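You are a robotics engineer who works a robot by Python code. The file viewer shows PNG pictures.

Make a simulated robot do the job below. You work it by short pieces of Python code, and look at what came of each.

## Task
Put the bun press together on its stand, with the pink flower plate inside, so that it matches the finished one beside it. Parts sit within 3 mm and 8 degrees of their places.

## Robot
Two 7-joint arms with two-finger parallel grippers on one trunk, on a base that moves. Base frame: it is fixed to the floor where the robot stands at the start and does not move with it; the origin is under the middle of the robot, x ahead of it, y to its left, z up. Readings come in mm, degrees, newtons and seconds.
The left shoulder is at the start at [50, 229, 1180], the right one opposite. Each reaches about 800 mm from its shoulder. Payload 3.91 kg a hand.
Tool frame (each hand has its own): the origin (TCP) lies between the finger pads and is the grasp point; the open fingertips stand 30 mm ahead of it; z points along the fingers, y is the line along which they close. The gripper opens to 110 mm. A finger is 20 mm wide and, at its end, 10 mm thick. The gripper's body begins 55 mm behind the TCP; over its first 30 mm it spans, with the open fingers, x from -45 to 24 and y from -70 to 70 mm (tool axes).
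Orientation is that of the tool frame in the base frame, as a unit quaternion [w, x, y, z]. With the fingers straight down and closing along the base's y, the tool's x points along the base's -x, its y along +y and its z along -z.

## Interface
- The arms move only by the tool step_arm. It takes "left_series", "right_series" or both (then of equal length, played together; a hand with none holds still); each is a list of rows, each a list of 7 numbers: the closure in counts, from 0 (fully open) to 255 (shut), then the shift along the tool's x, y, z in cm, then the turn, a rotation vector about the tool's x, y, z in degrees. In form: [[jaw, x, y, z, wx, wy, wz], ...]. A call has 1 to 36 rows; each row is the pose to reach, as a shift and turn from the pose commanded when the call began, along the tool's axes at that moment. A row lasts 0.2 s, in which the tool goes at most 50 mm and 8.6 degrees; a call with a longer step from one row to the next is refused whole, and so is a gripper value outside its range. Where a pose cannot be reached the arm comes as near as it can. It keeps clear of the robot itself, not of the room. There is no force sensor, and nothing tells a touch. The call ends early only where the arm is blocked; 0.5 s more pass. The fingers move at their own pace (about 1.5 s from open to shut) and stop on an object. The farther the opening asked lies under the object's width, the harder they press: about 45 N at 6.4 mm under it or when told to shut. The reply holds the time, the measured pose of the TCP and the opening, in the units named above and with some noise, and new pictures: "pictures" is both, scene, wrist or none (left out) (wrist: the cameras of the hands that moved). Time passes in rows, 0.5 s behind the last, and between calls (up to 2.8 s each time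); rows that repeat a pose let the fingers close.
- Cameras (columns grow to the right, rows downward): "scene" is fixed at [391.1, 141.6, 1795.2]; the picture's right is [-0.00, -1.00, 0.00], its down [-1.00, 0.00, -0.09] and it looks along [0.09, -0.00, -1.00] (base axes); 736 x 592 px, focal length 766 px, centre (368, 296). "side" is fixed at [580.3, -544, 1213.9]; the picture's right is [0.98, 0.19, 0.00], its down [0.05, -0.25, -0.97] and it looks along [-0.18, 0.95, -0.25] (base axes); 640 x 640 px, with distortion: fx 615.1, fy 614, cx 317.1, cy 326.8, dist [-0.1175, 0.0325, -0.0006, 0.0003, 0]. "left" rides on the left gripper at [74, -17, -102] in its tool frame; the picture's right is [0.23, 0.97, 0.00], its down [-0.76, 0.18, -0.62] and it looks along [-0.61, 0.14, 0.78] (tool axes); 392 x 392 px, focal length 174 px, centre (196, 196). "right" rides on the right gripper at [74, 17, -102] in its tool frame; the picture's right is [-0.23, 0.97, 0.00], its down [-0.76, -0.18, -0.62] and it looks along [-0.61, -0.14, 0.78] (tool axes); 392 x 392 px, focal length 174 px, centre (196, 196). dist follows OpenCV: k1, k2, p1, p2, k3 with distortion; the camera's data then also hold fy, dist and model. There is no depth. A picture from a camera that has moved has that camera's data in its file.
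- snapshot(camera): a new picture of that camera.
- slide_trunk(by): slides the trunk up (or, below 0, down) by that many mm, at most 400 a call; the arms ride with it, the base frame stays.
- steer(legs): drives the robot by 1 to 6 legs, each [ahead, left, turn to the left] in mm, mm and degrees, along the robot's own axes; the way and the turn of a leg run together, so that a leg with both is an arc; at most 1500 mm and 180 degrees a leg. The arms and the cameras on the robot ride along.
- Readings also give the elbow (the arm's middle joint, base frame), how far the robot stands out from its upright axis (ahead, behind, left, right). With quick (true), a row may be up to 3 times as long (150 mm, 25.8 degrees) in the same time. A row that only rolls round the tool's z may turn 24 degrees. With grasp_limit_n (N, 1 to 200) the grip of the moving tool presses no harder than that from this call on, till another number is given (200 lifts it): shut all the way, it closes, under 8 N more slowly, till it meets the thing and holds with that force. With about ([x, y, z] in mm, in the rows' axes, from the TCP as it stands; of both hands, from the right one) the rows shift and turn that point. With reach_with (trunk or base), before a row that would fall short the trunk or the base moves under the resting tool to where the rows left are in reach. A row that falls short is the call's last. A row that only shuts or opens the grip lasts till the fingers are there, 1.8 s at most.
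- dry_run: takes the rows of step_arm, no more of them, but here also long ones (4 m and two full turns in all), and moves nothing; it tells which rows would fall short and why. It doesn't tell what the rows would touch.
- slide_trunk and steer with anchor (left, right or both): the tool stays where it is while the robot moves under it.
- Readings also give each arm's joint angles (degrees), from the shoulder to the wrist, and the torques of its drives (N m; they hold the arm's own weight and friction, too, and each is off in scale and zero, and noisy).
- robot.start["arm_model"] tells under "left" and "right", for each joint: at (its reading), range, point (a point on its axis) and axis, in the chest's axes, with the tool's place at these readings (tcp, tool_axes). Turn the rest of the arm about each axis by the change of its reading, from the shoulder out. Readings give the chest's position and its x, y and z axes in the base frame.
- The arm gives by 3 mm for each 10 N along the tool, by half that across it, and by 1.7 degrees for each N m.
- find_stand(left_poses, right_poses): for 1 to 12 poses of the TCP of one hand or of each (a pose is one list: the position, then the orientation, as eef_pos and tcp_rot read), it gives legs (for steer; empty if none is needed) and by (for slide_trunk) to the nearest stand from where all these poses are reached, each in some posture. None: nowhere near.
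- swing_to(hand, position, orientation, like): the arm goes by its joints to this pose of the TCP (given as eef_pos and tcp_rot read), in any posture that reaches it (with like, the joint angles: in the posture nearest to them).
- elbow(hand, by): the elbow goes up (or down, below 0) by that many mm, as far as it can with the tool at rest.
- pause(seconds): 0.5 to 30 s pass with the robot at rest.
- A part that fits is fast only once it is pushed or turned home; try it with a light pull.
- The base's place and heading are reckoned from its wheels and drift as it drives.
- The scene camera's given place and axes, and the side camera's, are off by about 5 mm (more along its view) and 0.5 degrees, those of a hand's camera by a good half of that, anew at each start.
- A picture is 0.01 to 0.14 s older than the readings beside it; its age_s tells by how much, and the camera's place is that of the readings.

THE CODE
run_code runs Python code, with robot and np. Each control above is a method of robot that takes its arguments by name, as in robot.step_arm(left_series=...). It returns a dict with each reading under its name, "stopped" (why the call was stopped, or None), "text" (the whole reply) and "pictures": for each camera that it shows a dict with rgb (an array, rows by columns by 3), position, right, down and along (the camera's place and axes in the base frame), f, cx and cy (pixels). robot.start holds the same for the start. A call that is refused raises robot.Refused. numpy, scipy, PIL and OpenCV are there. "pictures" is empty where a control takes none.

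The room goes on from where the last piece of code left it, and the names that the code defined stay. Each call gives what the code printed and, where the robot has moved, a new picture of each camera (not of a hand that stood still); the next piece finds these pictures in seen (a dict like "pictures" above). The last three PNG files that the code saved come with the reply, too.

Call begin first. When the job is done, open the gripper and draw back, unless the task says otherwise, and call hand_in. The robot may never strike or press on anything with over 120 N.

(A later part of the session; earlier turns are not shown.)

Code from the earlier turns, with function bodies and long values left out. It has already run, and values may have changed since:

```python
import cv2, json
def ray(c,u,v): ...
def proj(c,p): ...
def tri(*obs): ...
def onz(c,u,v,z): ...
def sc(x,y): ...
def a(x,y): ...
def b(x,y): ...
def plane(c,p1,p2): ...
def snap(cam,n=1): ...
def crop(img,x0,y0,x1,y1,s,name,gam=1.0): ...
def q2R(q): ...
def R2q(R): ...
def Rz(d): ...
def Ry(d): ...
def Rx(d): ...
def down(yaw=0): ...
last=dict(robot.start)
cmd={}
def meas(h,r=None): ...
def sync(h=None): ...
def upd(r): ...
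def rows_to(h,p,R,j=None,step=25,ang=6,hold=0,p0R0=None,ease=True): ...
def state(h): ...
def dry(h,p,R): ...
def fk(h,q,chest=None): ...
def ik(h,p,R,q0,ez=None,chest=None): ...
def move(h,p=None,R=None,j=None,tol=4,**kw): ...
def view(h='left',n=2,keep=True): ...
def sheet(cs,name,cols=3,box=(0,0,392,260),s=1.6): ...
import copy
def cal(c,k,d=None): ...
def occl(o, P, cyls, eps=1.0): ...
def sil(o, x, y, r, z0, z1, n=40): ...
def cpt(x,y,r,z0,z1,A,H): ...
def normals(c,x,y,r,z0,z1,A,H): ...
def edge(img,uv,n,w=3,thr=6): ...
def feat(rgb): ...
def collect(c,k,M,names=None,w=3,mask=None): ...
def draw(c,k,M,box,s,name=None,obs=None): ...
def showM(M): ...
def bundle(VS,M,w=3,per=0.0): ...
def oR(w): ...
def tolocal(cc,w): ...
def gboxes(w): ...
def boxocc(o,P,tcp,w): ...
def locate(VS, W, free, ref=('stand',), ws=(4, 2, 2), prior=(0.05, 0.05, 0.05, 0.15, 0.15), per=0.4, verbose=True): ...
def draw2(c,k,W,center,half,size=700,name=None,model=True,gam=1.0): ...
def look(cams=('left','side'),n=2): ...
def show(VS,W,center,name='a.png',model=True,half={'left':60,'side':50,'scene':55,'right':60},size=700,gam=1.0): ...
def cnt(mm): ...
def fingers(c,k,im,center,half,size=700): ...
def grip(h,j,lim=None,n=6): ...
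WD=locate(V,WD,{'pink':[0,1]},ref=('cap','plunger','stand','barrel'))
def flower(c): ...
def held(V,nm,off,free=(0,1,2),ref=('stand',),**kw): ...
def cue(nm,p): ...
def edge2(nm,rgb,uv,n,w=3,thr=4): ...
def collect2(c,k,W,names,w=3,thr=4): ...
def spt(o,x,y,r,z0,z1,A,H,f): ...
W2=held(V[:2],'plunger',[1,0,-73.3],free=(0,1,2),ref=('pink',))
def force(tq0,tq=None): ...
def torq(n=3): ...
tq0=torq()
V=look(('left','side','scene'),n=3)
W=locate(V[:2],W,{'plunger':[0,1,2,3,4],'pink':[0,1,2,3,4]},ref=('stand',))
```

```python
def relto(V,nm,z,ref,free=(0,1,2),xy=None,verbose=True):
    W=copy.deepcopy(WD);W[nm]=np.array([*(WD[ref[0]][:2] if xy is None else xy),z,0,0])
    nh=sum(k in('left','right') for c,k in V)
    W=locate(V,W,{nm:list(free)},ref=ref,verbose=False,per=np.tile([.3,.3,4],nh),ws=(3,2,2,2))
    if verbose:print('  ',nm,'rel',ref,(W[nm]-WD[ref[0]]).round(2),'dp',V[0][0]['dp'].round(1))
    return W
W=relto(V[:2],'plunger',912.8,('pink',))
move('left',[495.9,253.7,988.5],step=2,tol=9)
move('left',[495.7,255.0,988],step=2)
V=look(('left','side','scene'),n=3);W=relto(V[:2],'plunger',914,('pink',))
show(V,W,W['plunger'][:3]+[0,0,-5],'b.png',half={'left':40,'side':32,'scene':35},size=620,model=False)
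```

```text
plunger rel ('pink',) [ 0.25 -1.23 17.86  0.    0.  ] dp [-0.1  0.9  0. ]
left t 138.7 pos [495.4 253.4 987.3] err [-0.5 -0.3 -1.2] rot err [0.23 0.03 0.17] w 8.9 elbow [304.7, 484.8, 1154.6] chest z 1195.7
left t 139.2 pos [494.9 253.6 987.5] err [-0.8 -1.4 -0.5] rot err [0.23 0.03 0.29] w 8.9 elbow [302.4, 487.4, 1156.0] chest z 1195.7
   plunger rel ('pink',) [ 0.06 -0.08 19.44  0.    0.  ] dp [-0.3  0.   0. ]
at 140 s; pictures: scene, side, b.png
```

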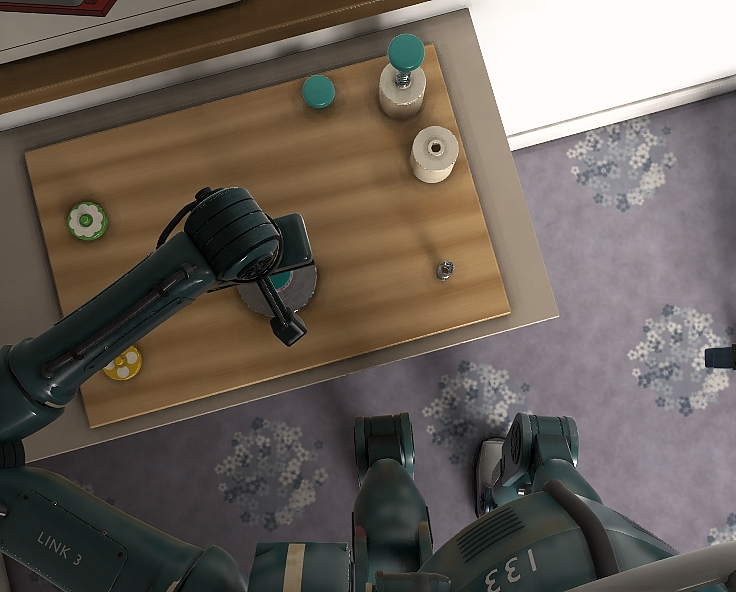

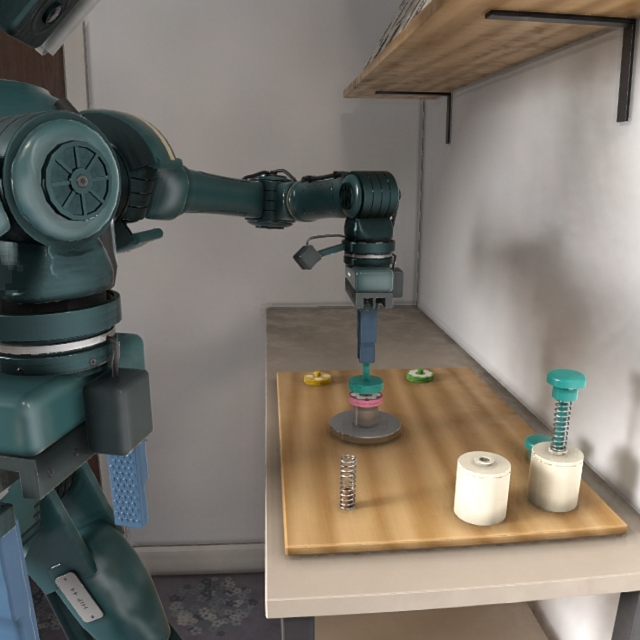

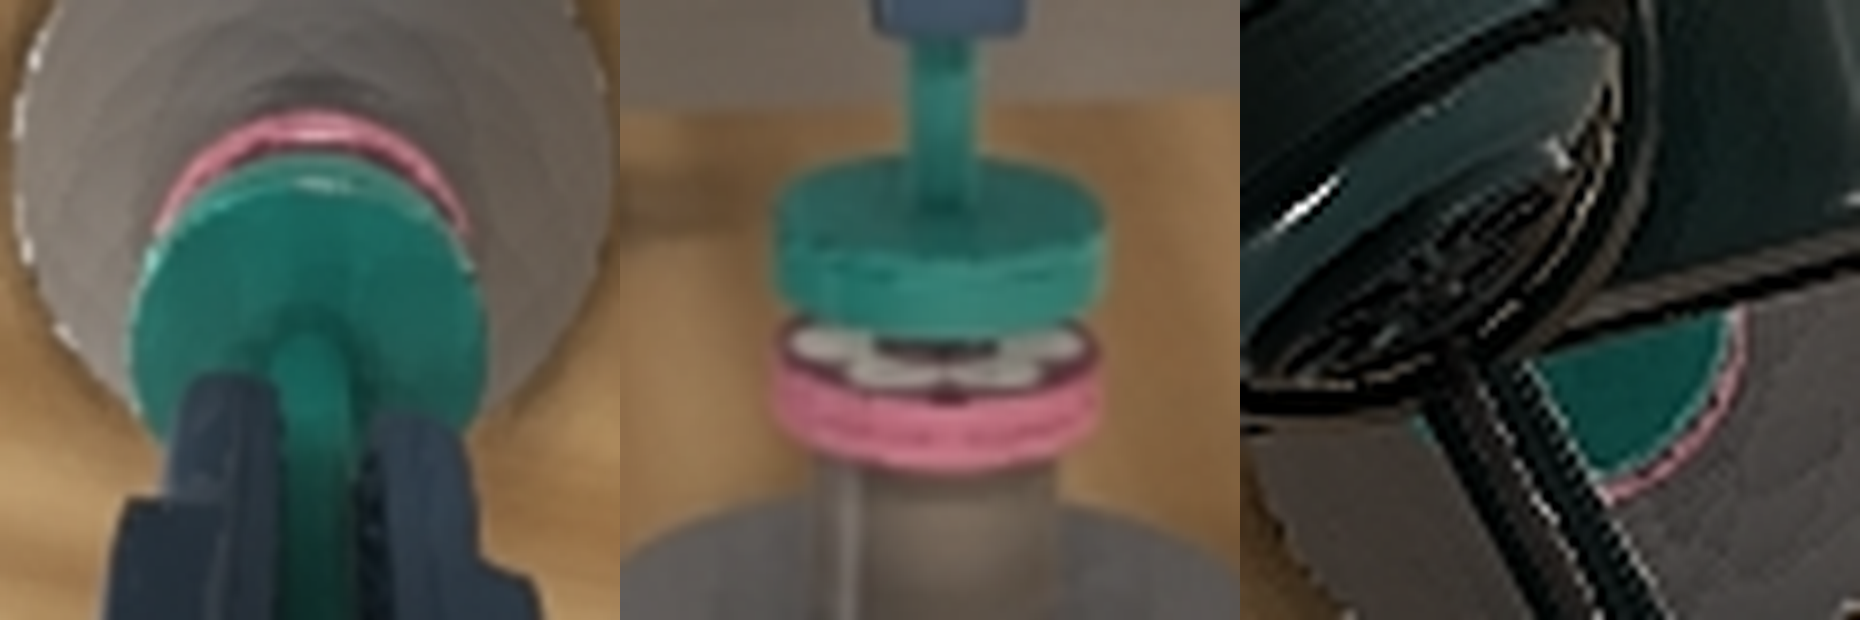

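```python
tq0=torq(2)
def descend(nm,ref,off,zs,maxlag=2.0,gain=0.8,zmin=0,corr=True):
    global V,W
    xy=cmd['left'][0][:2].copy()
    for z in zs:
        move('left',[*xy,z],step=1.5,tol=30,quiet=True)
        V=look(n=2);W=relto(V,nm,max(last['left_eef_pos'][2]-off,zmin),ref,verbose=False)
        e=W[nm]-WD[ref[0]];lag=W[nm][2]-(z-off)
        print('cmd',xy.round(1),z,'meas',last['left_eef_pos'],'rel',e[:3].round(2),'lag',round(lag,1),'F',force(tq0),'w',last['left_grip_width'])
        if lag>maxlag:break
        if corr: xy=xy-gain*np.clip(e[:2],-1,1)*(np.abs(e[:2])>0.25)
descend('plunger',('pink',),73.6,[986.5,985,983.5],zmin=905)
show(V,W,W['plunger'][:3]+[0,0,-5],'b.png',half={'left':40,'side':32,'scene':35},size=620,model=False)
```

```text
cmd [495.7 255. ] 986.5 meas [495.4, 254.2, 986.1] rel [ 0.04 -0.31 18.32] lag 0.4 F [ 0.1 -0.2  0.1] w 8.9
cmd [495.7 255.2] 985 meas [496.3, 255.3, 985.2] rel [ 0.13 -0.2  17.41] lag 1.0 F [0.  1.  0.2] w 8.9
cmd [495.7 255.2] 983.5 meas [496.7, 254.0, 983.5] rel [ 0.18  0.04 15.17] lag 0.3 F [ 0.1  2.  -0.4] w 8.9
at 144 s; pictures: scene, left, side, b.png
```

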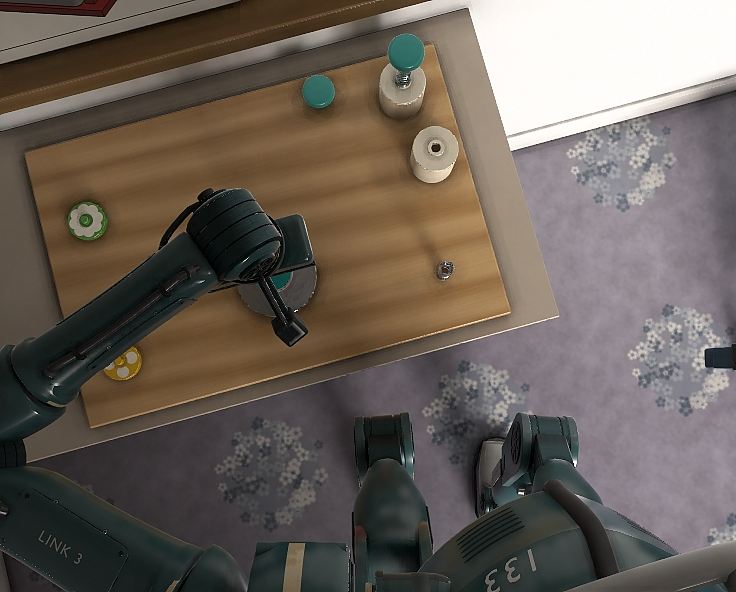

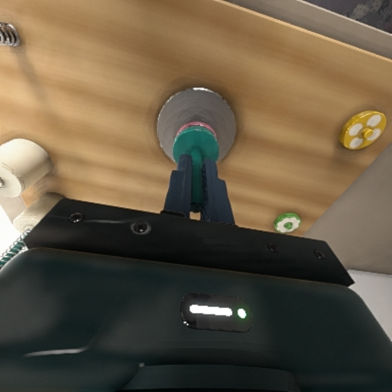

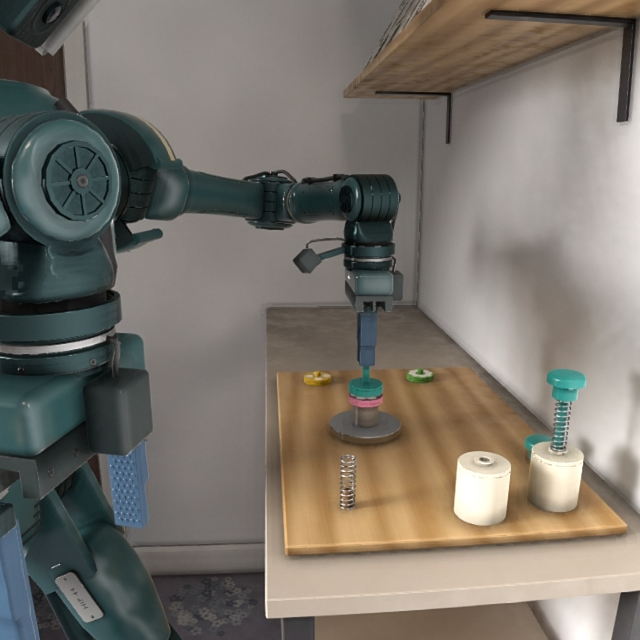

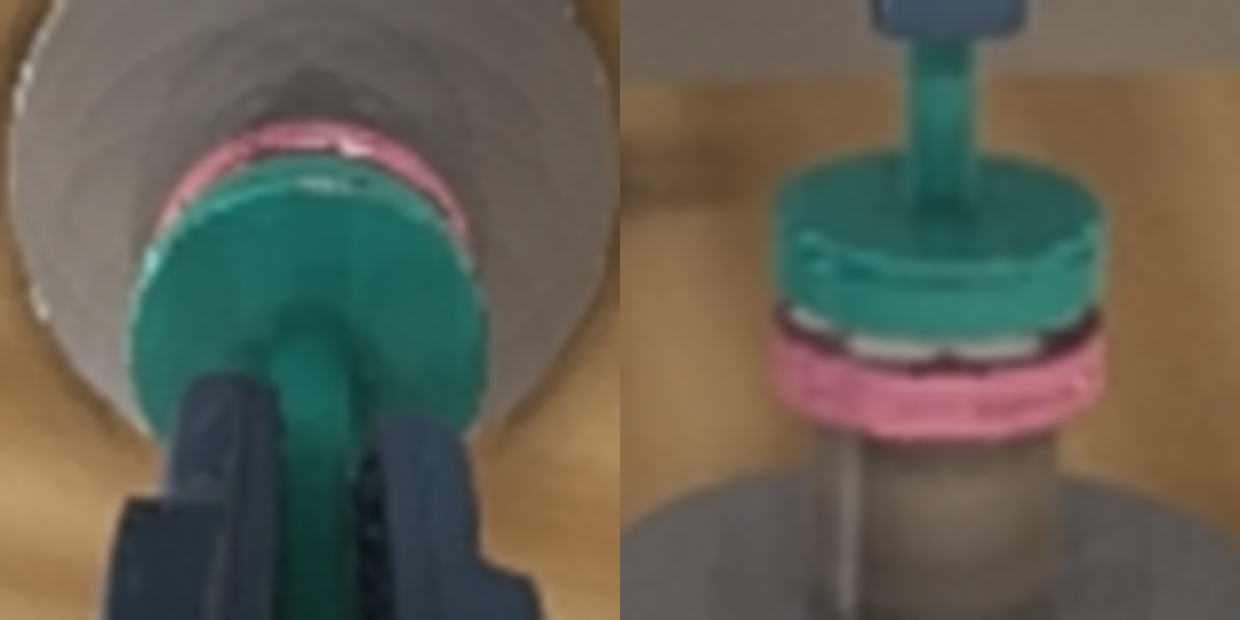

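```python
descend('plunger',('pink',),73.6,[981.5,979.5,977.5,975.5,973],zmin=905,maxlag=6,corr=False)
show(V,W,W['plunger'][:3]+[0,0,-5],'b.png',half={'left':40,'side':32,'scene':35},size=620,model=False)
```

```text
cmd [495.7 255.2] 981.5 meas [495.5, 254.7, 981.6] rel [ 0.21  0.28 13.13] lag 0.2 F [ 0.8 -1.  -0.6] w 8.9
cmd [495.7 255.2] 979.5 meas [496.2, 254.2, 980.3] rel [ 0.31  0.63 11.01] lag 0.1 F [ 1.  -0.6 -0.8] w 8.9
cmd [495.7 255.2] 977.5 meas [496.2, 255.1, 977.4] rel [ 0.34  0.95 10.23] lag 1.3 F [0.9 0.6 0.2] w 8.9
cmd [495.7 255.2] 975.5 meas [496.2, 255.1, 977.3] rel [ 0.34  0.97 10.19] lag 3.3 F [0.4 0.2 6.2] w 8.9
cmd [495.7 255.2] 973 meas [496.6, 254.7, 977.3] rel [ 0.48  0.93 10.12] lag 5.7 F [-2.8  3.3 12.7] w 8.9
at 150 s; pictures: scene, left, side, b.png
```

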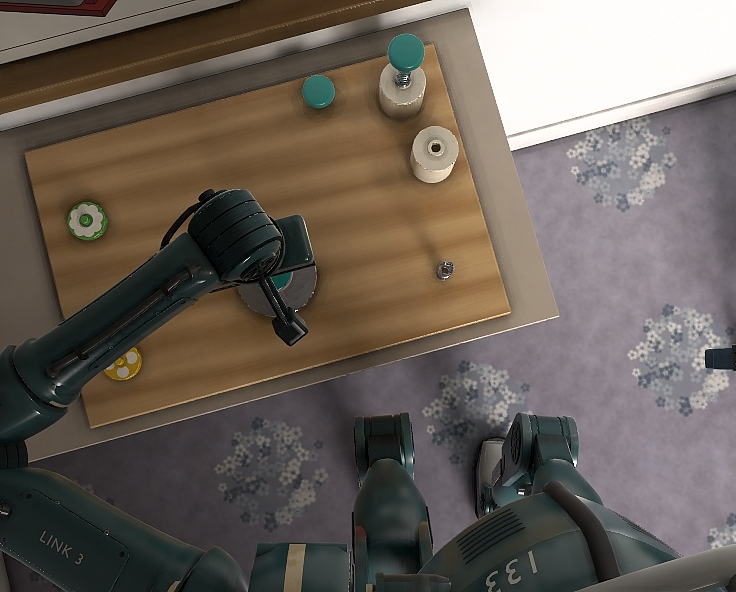

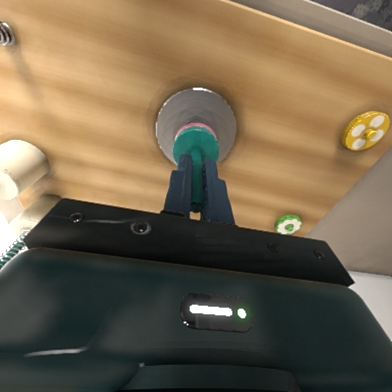

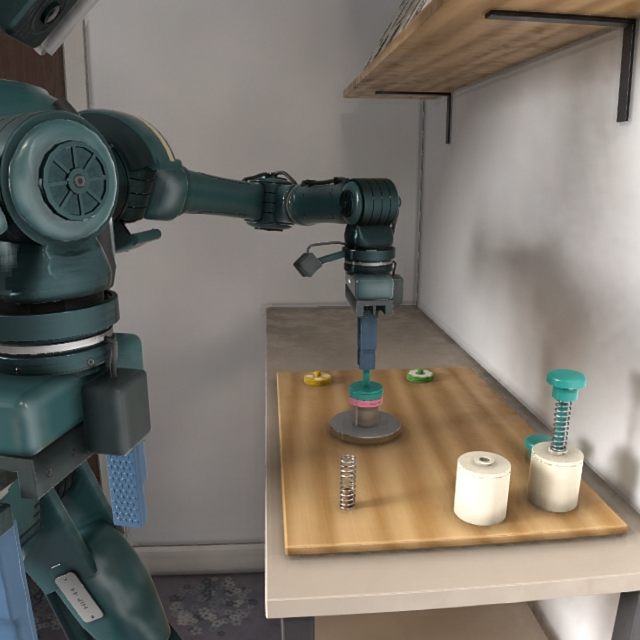

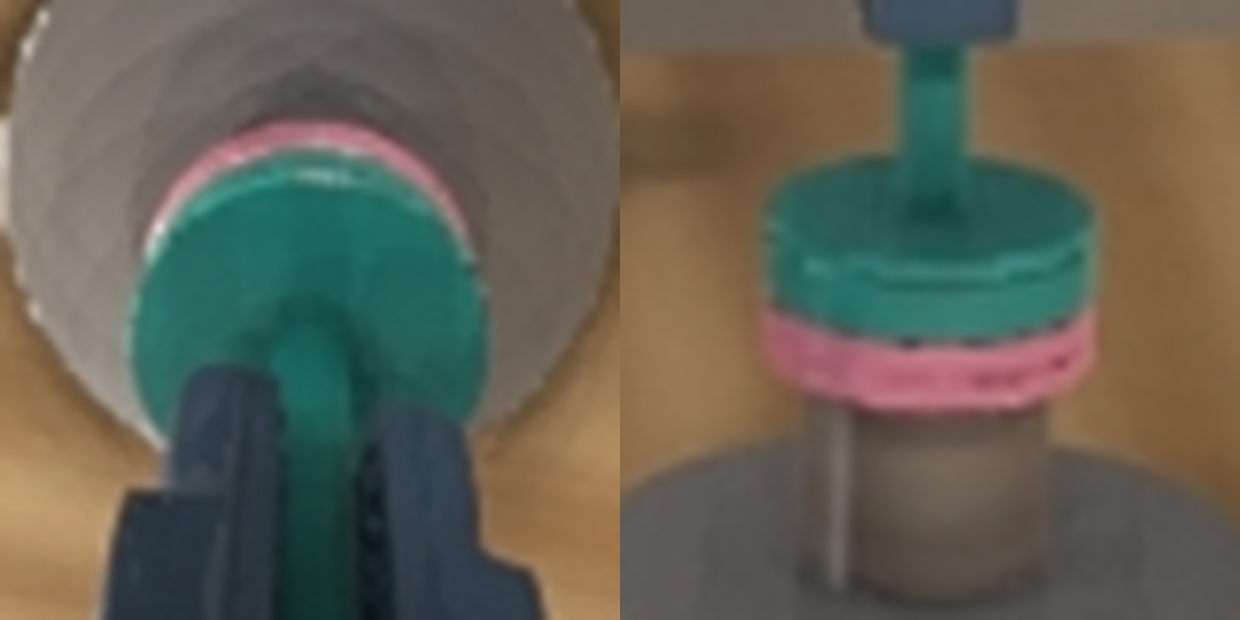

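```python
move('left',[495.7,255.2,979],step=2,tol=9)
move('left',[495.5,254.6,981.3],step=2,tol=9)
V=look(n=3);W=copy.deepcopy(WD);W['plunger']=np.array([496.8,255.5,907.5,0,0])
W=locate(V,W,{'plunger':[0,1,2],'pink':[2]},ref=(),per=np.array([.3,.3,4]));print(W['plunger']-W['pink'])
show(V,W,W['plunger'][:3]+[0,0,-5],'b.png',half={'left':40,'side':32,'scene':35},size=620,model=False)
```

```text
left t 151.3 pos [496.4 254.8 977.4] err [ 0.7 -0.4 -1.6] rot err [ 0.24 -0.08  0.29] w 8.9 elbow [304.8, 484.8, 1152.5] chest z 1196.4
left t 152.2 pos [496.8 254.2 980.9] err [ 1.3 -0.4 -0.4] rot err [0.45 0.06 0.17] w 8.9 elbow [305.8, 486.2, 1153.7] chest z 1196.5
plunger [497.13 256.23 907.69   0.     0.  ] sd [0.13, 0.22, 0.15]
pink [496.8  255.5  896.97   0.     0.  ] sd [0.12]
 dp [array([-0.7,  0.1,  0. ])]  res [('le', 'plun', 0, 39, 0.3), ('le', 'pink', 0, 18, 0.15), ('si', 'plun', 0, 56, 0.25), ('si', 'plun', 1, 6, 0.1), ('si', 'pink', 0, 31, 0.12)]
[ 0.33336348  0.73257904 10.72305487  0.          0.        ]
at 153 s; pictures: scene, side, b.png
```

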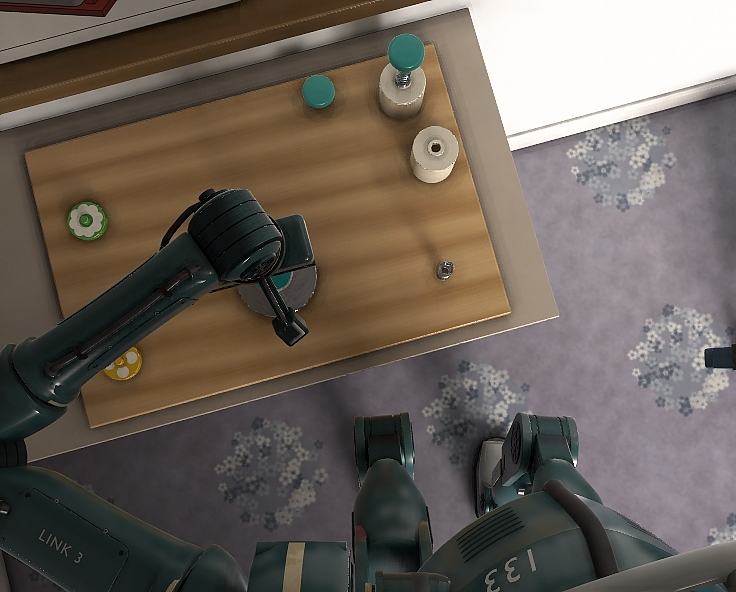

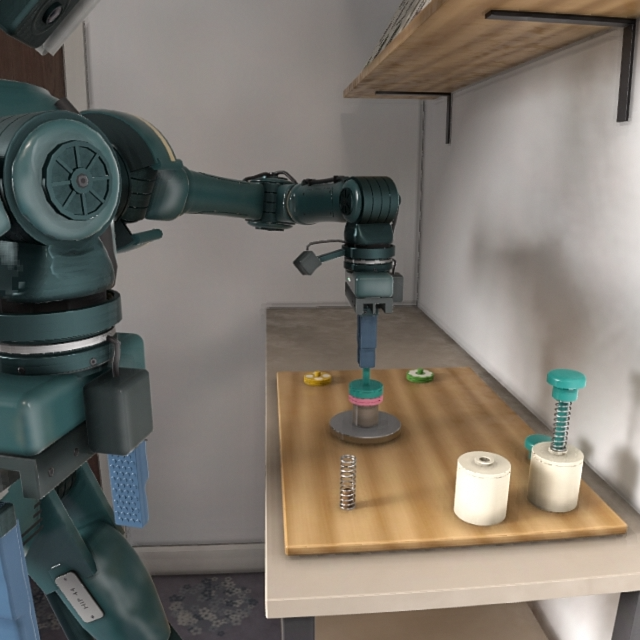

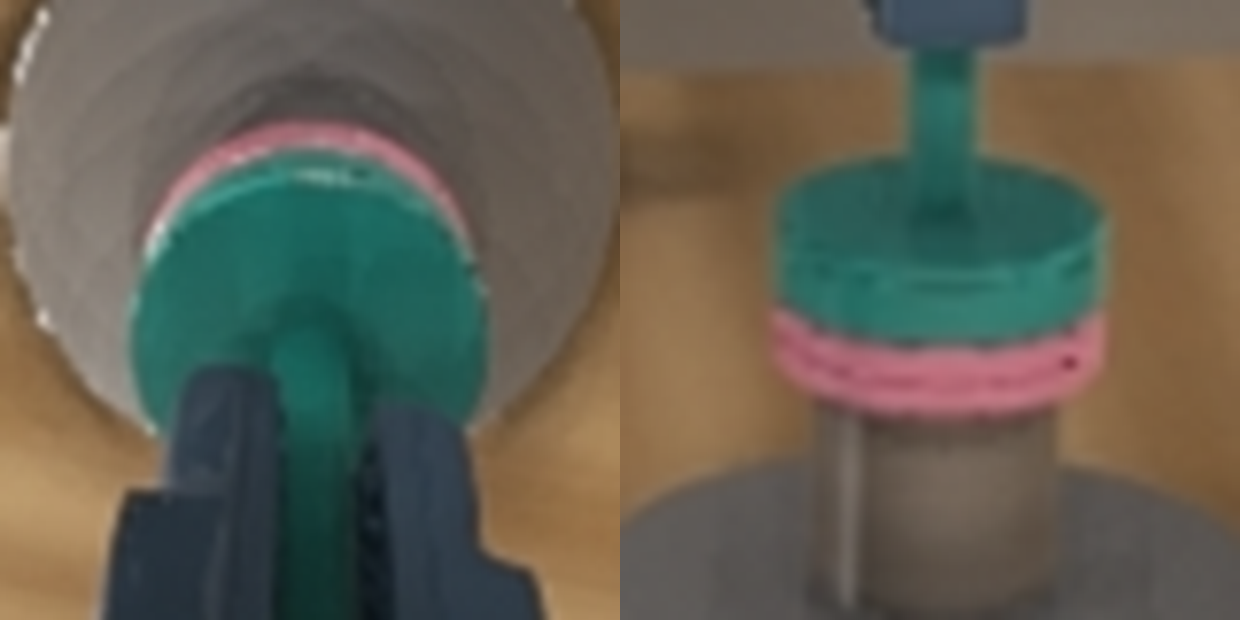

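```python
move('left',[495.4,254.6,977.8],step=1.5,tol=9)
V=look(n=2);W=locate(V,W,{'plunger':[0,1,2],'pink':[2]},ref=(),per=np.array([.3,.3,4]))
grip('left',cnt(40),n=4)
move('left',[495.4,254.6,1050],step=10)
move('left',[570,150,1050],step=25)
V=look(('left','side','scene'),n=3)
W=locate(V[1:],W,{'plunger':[0,1,2,3,4],'pink':[0,1,2]},ref=());print(W['plunger']-W['pink'])
show(V[1:],W,W['plunger'][:3]+[0,0,30],'b.png',half={'left':40,'side':50,'scene':35},size=800)
```

```text
left t 153.5 pos [496.  255.  978.9] err [0.6 0.4 1.1] rot err [ 0.5  -0.28  0.17] w 8.9 elbow [303.6, 483.4, 1151.1] chest z 1196.6
plunger [496.86 256.44 905.24   0.     0.  ] sd [0.14, 0.23, 0.13]
pink [496.8  255.5  894.74   0.     0.  ] sd [0.13]
 dp [array([-1.2, -0. ,  0. ])]  res [('le', 'plun', 0, 39, 0.35), ('le', 'pink', 0, 18, 0.21), ('si', 'plun', 0, 56, 0.16), ('si', 'plun', 1, 6, 0.27), ('si', 'pink', 0, 31, 0.13)]
left t 155.4 pos [494.5 254.3 977.8] err [-0.9 -0.3  0. ] rot err [ 0.5  -0.28  0.17] w 40.0 elbow [303.6, 483.4, 1151.1] chest z 1196.5
left t 157.5 pos [ 494.4  253.9 1049.9] err [-1.  -0.7 -0.1] rot err [ 0.5  -0.28  0.17] w 40.0 elbow [311.8, 482.4, 1171.5] chest z 1196.5
left t 159.4 pos [ 570.9  147.8 1050.9] err [ 0.9 -2.2  0.9] rot err [-0.11 -0.01  0.17] w 40.0 elbow [413.0, 398.9, 1180.0] chest z 1195.3
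plunger [496.84 256.01 905.42   0.21  -0.06] sd [0.11, 0.16, 0.11, 0.32, 0.14]
pink [496.68 255.11 894.97   0.     0.  ] sd [0.16, 0.2, 0.16]
 dp []  res [('si', 'plun', 0, 56, 0.15), ('si', 'plun', 1, 33, 0.13), ('si', 'pink', 0, 31, 0.08), ('sc', 'plun', 0, 60, 0.43), ('sc', 'pink', 0, 14, 0.2)]
[ 0.16194173  0.89301513 10.45374993  0.21063811 -0.05948556]
at 160 s; pictures: scene, left, side, b.png
```

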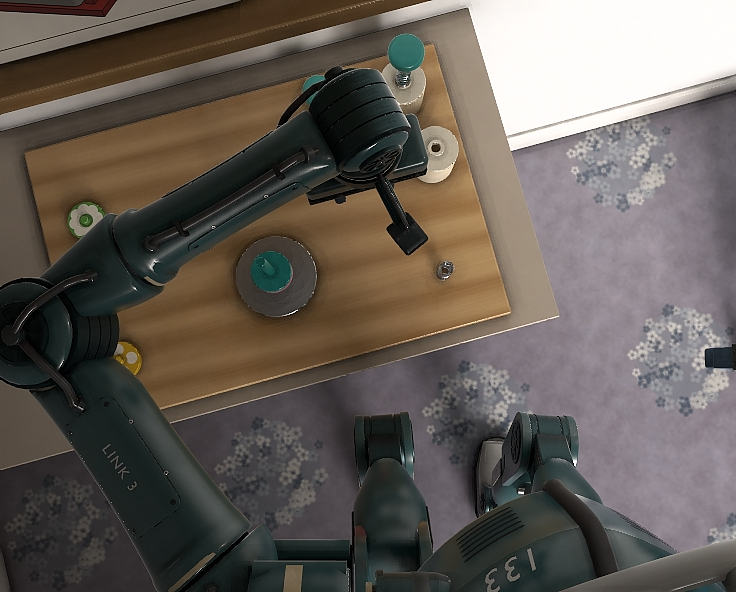

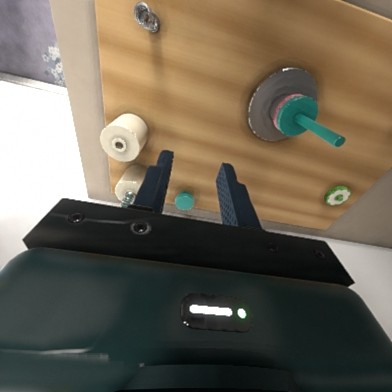

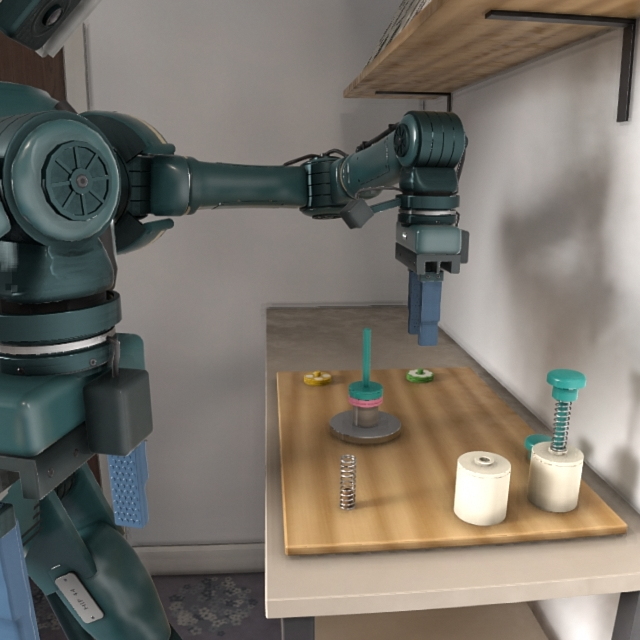

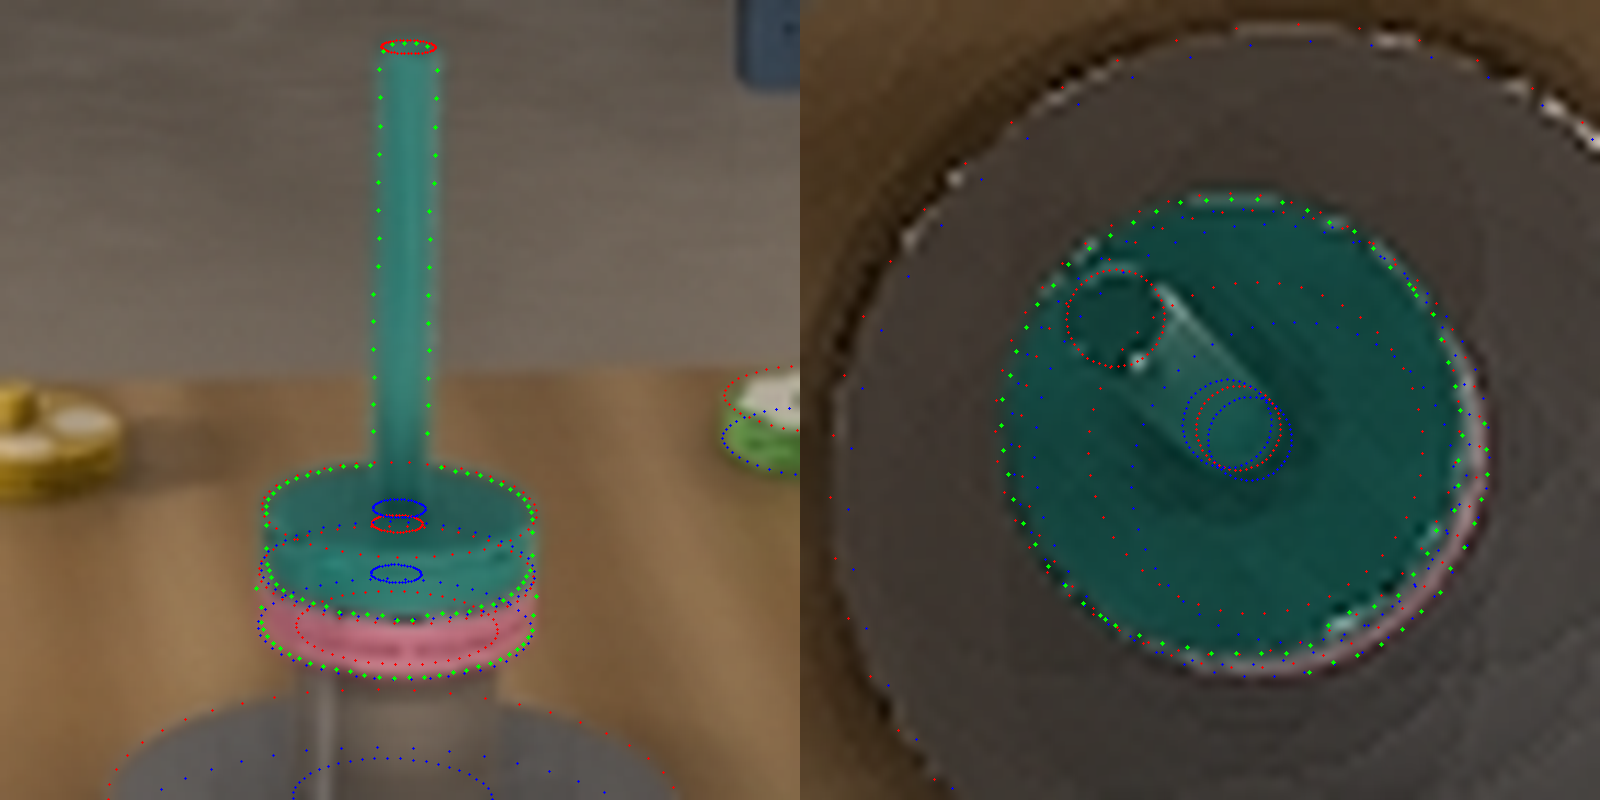

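```python
WD['plunger']=np.array([496.84,256.0,905.4,0,0]);WD['pink']=np.array([496.7,255.2,895.0,0,0])
def lean(psi,th=40):
    s,c=np.sin(np.radians(th)),np.cos(np.radians(th));cp,sp=np.cos(np.radians(psi)),np.sin(np.radians(psi))
    z=np.array([s*cp,s*sp,-c]);x=np.array([c*cp,c*sp,s]);return np.array([x,np.cross(z,x),z]).T
q=np.array(last['left_joint angles']);print(q)
for p,R in [([570,150,1050],down(-45)),([570,150,1050],down(-105)),([570,150,1050],down(-165)),([600,100,1030],lean(15,20)),([630,60,1000],lean(15)),([644,62,897],lean(15)),([644,62,1000],lean(15)),([560,170,1060],lean(-15)),([497,256,1060],lean(-45)),([497,256,907],lean(-45))]:
    q,e,el=ik('left',np.array(p),R,q,ez=(p[2]+150+1195)/2-20);print(p,q,e,el)
```

```text
[  86.1   41.5  -76.5  103.8   89.8 -101.2   77.1]
[570, 150, 1050] [  85.   42.  -75.  104.   89. -102.   17.] 0.0 [ 414.  399. 1178.]
[570, 150, 1050] [  85.   42.  -75.  104.   89. -102.  -43.] 0.0 [ 414.  400. 1178.]
[570, 150, 1050] [  85.   42.  -75.  104.   89. -102. -103.] 0.0 [ 414.  400. 1178.]
[600, 100, 1030] [ 83.  34. -80. 109.  67. -97. -93.] 0.0 [ 438.  364. 1168.]
[630, 60, 1000] [ 81.  26. -90. 109.  42. -95. -83.] 0.0 [ 456.  324. 1153.]
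[644, 62, 897] [ 72.  24. -96.  99.  31. -84. -81.] 0.0 [ 447.  314. 1101.]
[644, 62, 1000] [ 81.  25. -89. 106.  42. -93. -85.] 0.0 [ 456.  323. 1152.]
[560, 170, 1060] [  84.   64.  -81.  135.   57.  -72. -120.] 0.0 [ 324.  477. 1183.]
[497, 256, 1060] [   8.  108.  -14.  138.   90.  -34. -172.] 8.6 [ 177.  504. 1288.]
[497, 256, 907] [ 114.   85. -147.  128.   63.  -23. -172.] 2.6 [ 214.  515. 1196.]
at 160 s; pictures: none, as the robot has not moved
```

```python
for psi in(30,15,0,-15,-30):
    q=np.array([84,64,-81,135,57,-72,-120.])
    for z in(1055,980,907):
        q,e,el=ik('left',np.array([497,256,z]),lean(psi,38),q,ez=(z+150+1195)/2-20);print(psi,z,q,e,el)
```

```text
30 1055 [  82.   67.  -79.  144.   54. -104.  -79.] 0.6 [ 311.  484. 1180.]
30 980 [ 68.  66. -83. 142.  37. -99. -77.] 0.0 [ 304.  484. 1143.]
30 907 [ 54.  64. -85. 136.  22. -93. -74.] 0.0 [ 297.  477. 1106.]
15 1055 [ 81.  74. -77. 144.  56. -91. -97.] 6.6 [ 275.  500. 1183.]
15 980 [ 58.  74. -74. 144.  36. -86. -94.] 2.0 [ 264.  500. 1144.]
15 907 [ 41.  70. -72. 138.  19. -80. -91.] 0.0 [ 255.  493. 1106.]
0 1055 [  76.   82.  -72.  144.   61.  -77. -116.] 6.2 [ 231.  513. 1187.]
0 980 [  34.   80.  -49.  144.   39.  -71. -113.] 1.4 [ 221.  510. 1144.]
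0 907 [  19.   74.  -49.  138.   22.  -66. -110.] 0.0 [ 214.  502. 1106.]
-15 1055 [  10.   87.   -6.  144.   66.  -66. -136.] 0.0 [ 193.  517. 1181.]
-15 980 [  -3.   81.  -11.  142.   48.  -60. -135.] 0.0 [ 187.  513. 1143.]
-15 907 [  -3.   75.  -25.  136.   33.  -53. -134.] 0.0 [ 184.  505. 1106.]
-30 1055 [ 134.   94. -131.  139.   79.  -58. -160.] 0.0 [ 176.  518. 1182.]
-30 980 [ 132.   92. -147.  138.   63.  -45. -156.] 0.0 [ 181.  518. 1182.]
-30 907 [ -14.   75.  -11.  132.   50.  -46. -161.] 0.0 [ 169.  506. 1107.]
at 160 s; pictures: none, as the robot has not moved
```

```python
for psi in(45,55,65):
    q=np.array([82,67,-79,140,54,-104,-79.])
    for z in(1055,980,907):
        q,e,el=ik('left',np.array([497,256,z]),lean(psi,38),q,ez=(z+150+1195)/2+10);print(psi,z,q,e,el)
print('base 80 back')
for psi in(15,0,-15):
    q=np.array([82,67,-79,140,54,-104,-79.])
    for p in([644,62,897],[497,256,1055],[497,256,980],[497,256,907]):
        q,e,el=ik('left',np.array(p),lean(psi,38),q,ez=(p[2]+150+1195)/2,chest=np.array(last['chest position'])-[80,0,0]);print(psi,p,q,e,el)
```

```text
45 1055 [  95.   60.  -93.  140.   60. -110.  -60.] 0.0 [ 344.  465. 1210.]
45 980 [  84.   59.  -99.  138.   45. -105.  -57.] 0.0 [ 346.  463. 1173.]
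45 907 [  73.   56. -104.  133.   33.  -99.  -53.] 0.0 [ 348.  456. 1136.]
55 1055 [  95.   56.  -93.  136.   64. -115.  -51.] 0.0 [ 361.  453. 1210.]
55 980 [  84.   55.  -99.  135.   51. -110.  -47.] 0.0 [ 363.  450. 1173.]
55 907 [  74.   53. -104.  129.   39. -104.  -44.] 0.0 [ 365.  443. 1136.]
65 1055 [ 101.   52. -100.  132.   71. -115.  -40.] 0.0 [ 374.  440. 1232.]
65 980 [  85.   52.  -99.  131.   56. -113.  -38.] 0.0 [ 377.  439. 1173.]
65 907 [  75.   50. -103.  125.   46. -107.  -36.] 0.0 [ 378.  431. 1136.]
base 80 back
15 [644, 62, 897] [ 76.  18. -97.  79.  40. -72. -91.] 0.0 [ 383.  283. 1121.]
15 [497, 256, 1055] [  92.   67.  -90.  130.   54.  -83. -100.] 0.0 [ 231.  485. 1200.]
15 [497, 256, 980] [ 77.  66. -89. 129.  41. -78. -96.] 0.0 [ 231.  483. 1163.]
15 [497, 256, 907] [ 64.  63. -89. 123.  29. -73. -93.] 0.0 [ 232.  476. 1126.]
0 [644, 62, 897] [  76.   23.  -97.   83.   40.  -62. -104.] 0.0 [ 374.  310. 1121.]
0 [497, 256, 1055] [  93.   73.  -91.  130.   58.  -71. -117.] 0.0 [ 202.  498. 1200.]
0 [497, 256, 980] [  73.   72.  -85.  129.   44.  -66. -114.] 0.0 [ 202.  496. 1163.]
0 [497, 256, 907] [  57.   68.  -82.  123.   31.  -60. -110.] 0.0 [ 203.  489. 1126.]
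-15 [644, 62, 897] [  75.   27.  -96.   84.   45.  -52. -121.] 0.0 [ 365.  332. 1121.]
-15 [497, 256, 1055] [  93.   77.  -92.  128.   67.  -61. -138.] 0.0 [ 179.  506. 1200.]
-15 [497, 256, 980] [  68.   76.  -79.  126.   53.  -55. -135.] 0.0 [ 179.  504. 1163.]
-15 [497, 256, 907] [  50.   72.  -73.  121.   41.  -49. -132.] 0.0 [ 181.  497. 1126.]
at 160 s; pictures: none, as the robot has not moved
```

```python
TH=38
move('left',[570,130,1050],down(-70),j=cnt(78),ang=8)
move('left',[570,130,1050],down(-155),ang=8);print(last['left_joint angles'])
dry('left',[600,70,1030],lean(25,TH))
move('left',[600,70,1030],lean(25,TH),ang=6);print(last['left_joint angles'])
move('left',[630,56,980],lean(25,TH),step=12)
V=look();W=locate(V,WD,{'barrel':[0,1]},ref=());print('true tcp',meas('left')[0]+V[0][0]['dp'])
show(V,W,W['barrel'][:3]+[0,0,50],half={'left':50,'side':90})
```

```text
left t 162.7 pos [ 570.1  130.3 1049.5] err [ 0.1  0.3 -0.5] rot err [-0.09  0.07 -0.21] w 78.1 elbow [428.0, 385.9, 1181.5] chest z 1191.7
left t 165.2 pos [ 571.3  131.  1050.6] err [1.3 1.  0.6] rot err [-0.09 -0.14  0.07] w 78.1 elbow [428.0, 385.9, 1181.5] chest z 1196.3
[85.2, 38.7, -76.1, 103.3, 88.7, -101.4, -91.0]
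every row is in reach
left t 166.9 pos [ 600.3   69.7 1030.2] err [ 0.3 -0.3  0.2] rot err [-0.07 -0.15 -0.23] w 78.1 elbow [459.0, 316.6, 1186.1] chest z 1196.3
[87.7, 24.5, -91.0, 111.9, 51.5, -102.8, -71.4]
left t 168.3 pos [629.8  54.6 979.3] err [-0.2 -1.4 -0.7] rot err [ 0.   -0.13 -0.09] w 78.1 elbow [463.6, 299.8, 1162.1] chest z 1196.3
barrel [644.    62.55 851.2    0.     0.  ] sd [0.06, 0.19]
 dp [array([-2.3, -0.7, -0.2])]  res [('le', 'barr', 0, 80, 0.11), ('si', 'barr', 0, 80, 0.16)]
true tcp [627.19809097  54.26953984 979.41344602]
at 169 s; pictures: scene, left, side, a.png
```

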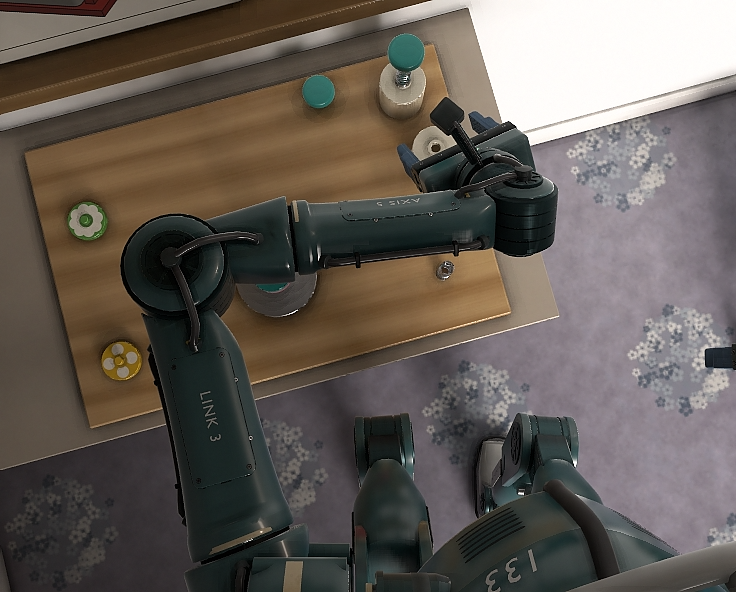

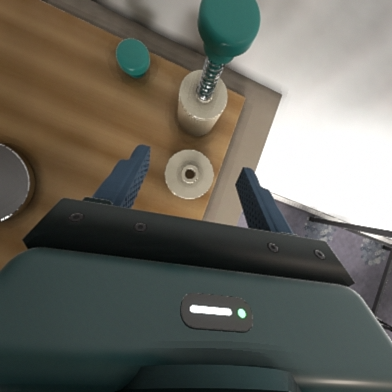

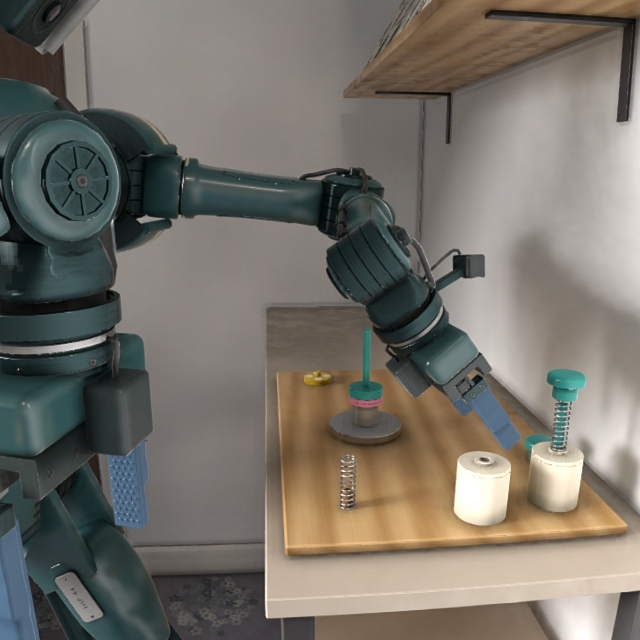

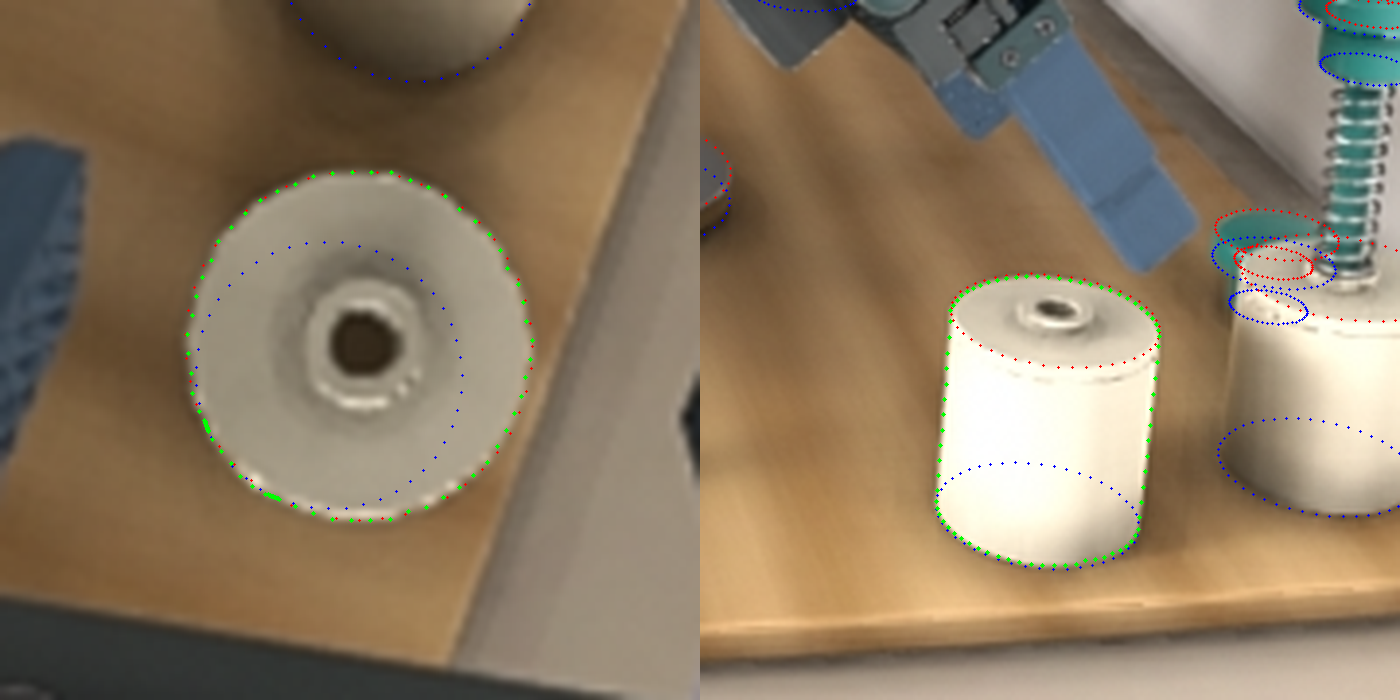

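```python
move('left',[640,60.7,940],step=10)
move('left',[643,62,899],step=7)
V=look();W=locate(V,WD,{'barrel':[0,1]},ref=());tp=meas('left')[0]+V[0][0]['dp'];print('true tcp',tp,'barrel axis in hand heading frame',Rz(-25)@(W['barrel'][:3]-tp))
show(V,W,W['barrel'][:3]+[0,0,50],half={'left':70,'side':90})
```

```text
left t 170.1 pos [639.8  61.  938.9] err [-0.2  0.3 -1.1] rot err [-0.1  -0.15 -0.13] w 78.1 elbow [461.4, 297.2, 1141.7] chest z 1196.3
left t 171.7 pos [642.4  61.2 897.9] err [-0.6 -0.8 -1.1] rot err [ 0.   -0.13 -0.09] w 78.1 elbow [458.8, 292.1, 1126.4] chest z 1195.5
barrel [643.96  63.1  851.2    0.     0.  ] sd [0.11, 0.18]
 dp [array([-2.9, -0.9,  0.5])]  res [('le', 'barr', 0, 38, 0.18), ('si', 'barr', 0, 32, 0.11)]
true tcp [639.36854689  60.37753674 898.40034871] barrel axis in hand heading frame [  5.30947665   0.52780719 -47.20034871]
at 172 s; pictures: scene, left, side, a.png
```

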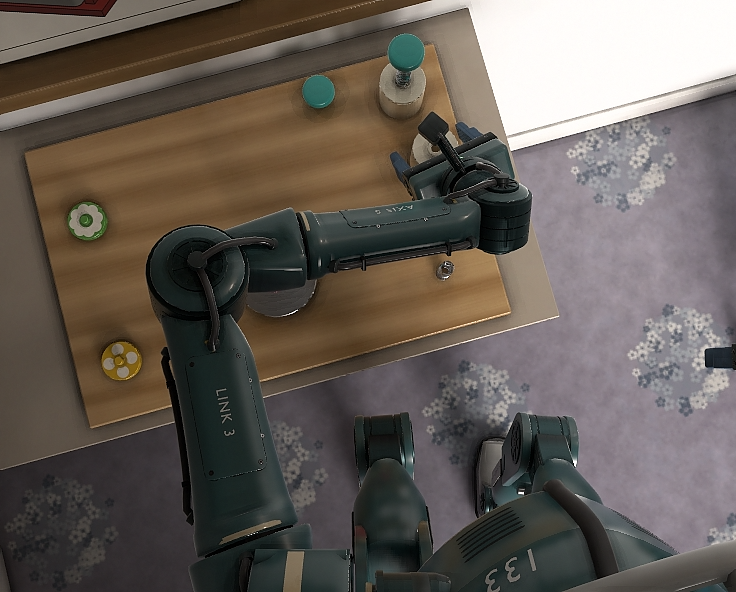

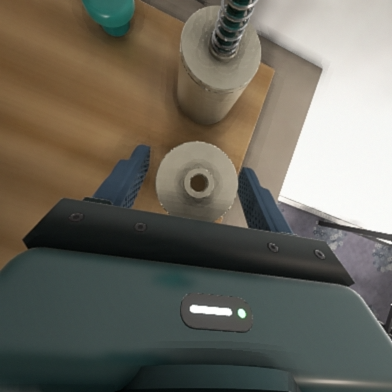

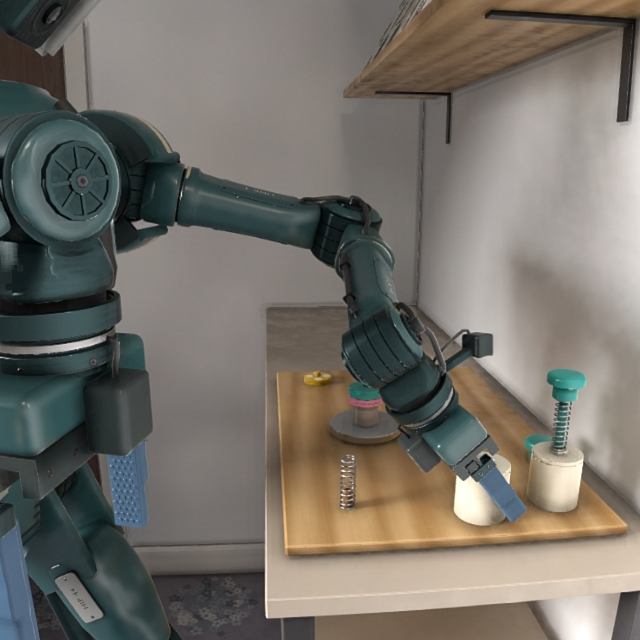

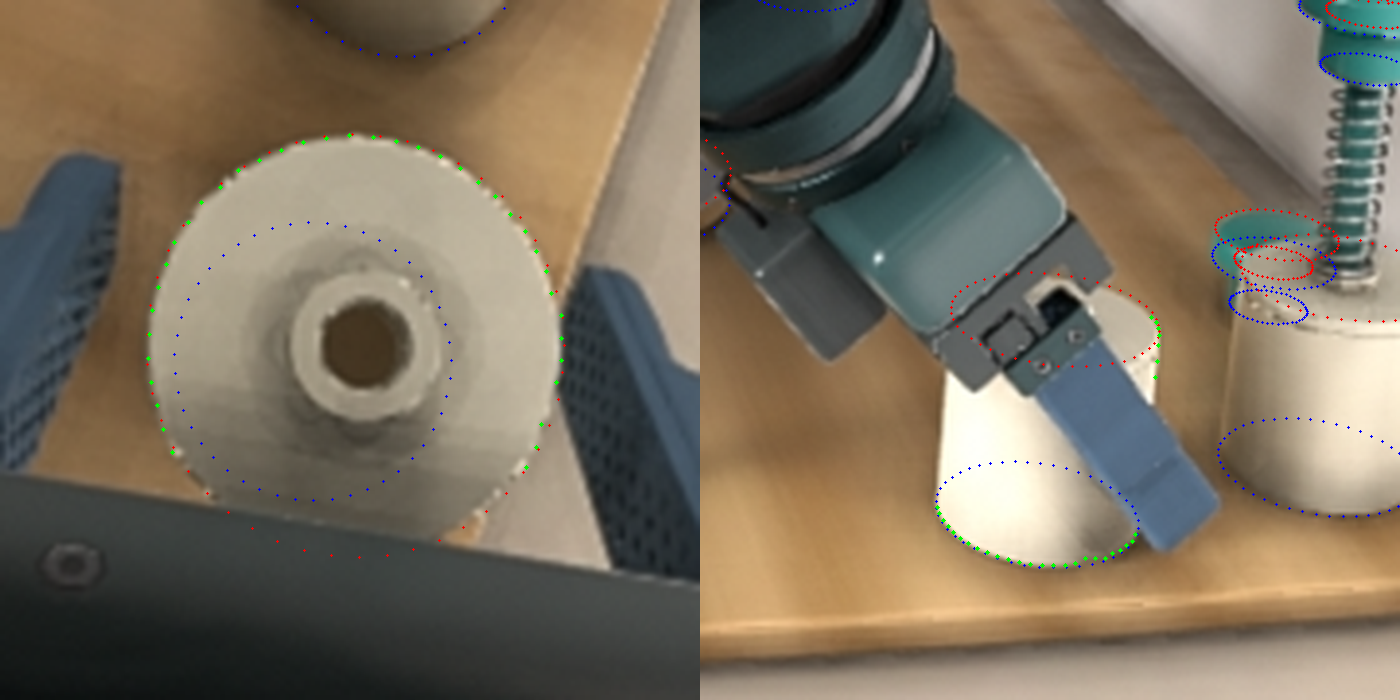

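```python
grip('left',cnt(63),n=2)
grip('left',255,30)
Vb0=look()
move('left',[643,62,905],step=2.5)
V=look();W=held(V,'barrel',[1,0.5,-47],free=(0,1,2,3,4),ref=('fin','cap'))
move('left',[643,62,935],step=5)
V=look();W=held(V,'barrel',[1,0.5,-47],free=(0,1,2,3,4),ref=('fin','cap'))
show(V,W,W['barrel'][:3]+[0,0,50],half={'left':70,'side':70})
def hole(c):
    im=c['rgb'][165:202,180:218].sum(-1);t=(np.percentile(im,3)+np.median(im))/2;m=(im<t).astype(np.uint8)
    n,l,st,ce_=cv2.connectedComponentsWithStats(m);k=l[18,19];return (ce_[k]+[180.5,165.5]).round(2),st[k,4]
print(hole(Vb0[0][0]),hole(V[0][0]))
```

```text
left t 173.2 pos [642.4  61.3 897.9] err [-0.6 -0.7 -1.1] rot err [ 0.   -0.13 -0.09] w 62.9 elbow [458.5, 296.0, 1125.4] chest z 1195.5
left t 175.0 pos [642.4  61.3 897.9] err [-0.6 -0.7 -1.1] rot err [ 0.   -0.13 -0.09] w 53.9 elbow [458.5, 296.0, 1125.4] chest z 1195.5
left t 176.4 pos [642.9  62.4 906. ] err [-0.1  0.4  1. ] rot err [ 0.   -0.13 -0.09] w 53.9 elbow [460.7, 292.1, 1128.8] chest z 1195.5
barrel [644.49  61.77 858.16   0.11   0.36] sd [0.2, 0.74, 0.19, 0.78, 0.26]
 dp [array([-1.5, -1.9,  0.4])]  res [('le', 'barr', 0, 22, 0.14), ('si', 'barr', 0, 36, 0.08)]
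 rel stand [ 147.54 -194.03    6.96] rel true tcp [  3.21   1.34 -48.  ] cmd [643.  62. 905.]
left t 178.4 pos [643.3  62.9 936.3] err [0.3 0.9 1.3] rot err [-0.06 -0.03  0.02] w 53.9 elbow [463.2, 298.9, 1142.7] chest z 1195.5
barrel [644.94  61.99 888.03  -0.58   0.92] sd [0.17, 0.73, 0.17, 0.77, 0.24]
 dp [array([-2.5, -0.8,  0.9])]  res [('le', 'barr', 0, 21, 0.24), ('si', 'barr', 0, 40, 0.14)]
 rel stand [ 147.99 -193.81   36.83] rel true tcp [  3.85  -0.33 -49.09] cmd [643.  62. 935.]
(array([200.63, 183.55]), np.int32(229)) (array([200.49, 180.64]), np.int32(1088))
at 179 s; pictures: scene, left, side, a.png
```

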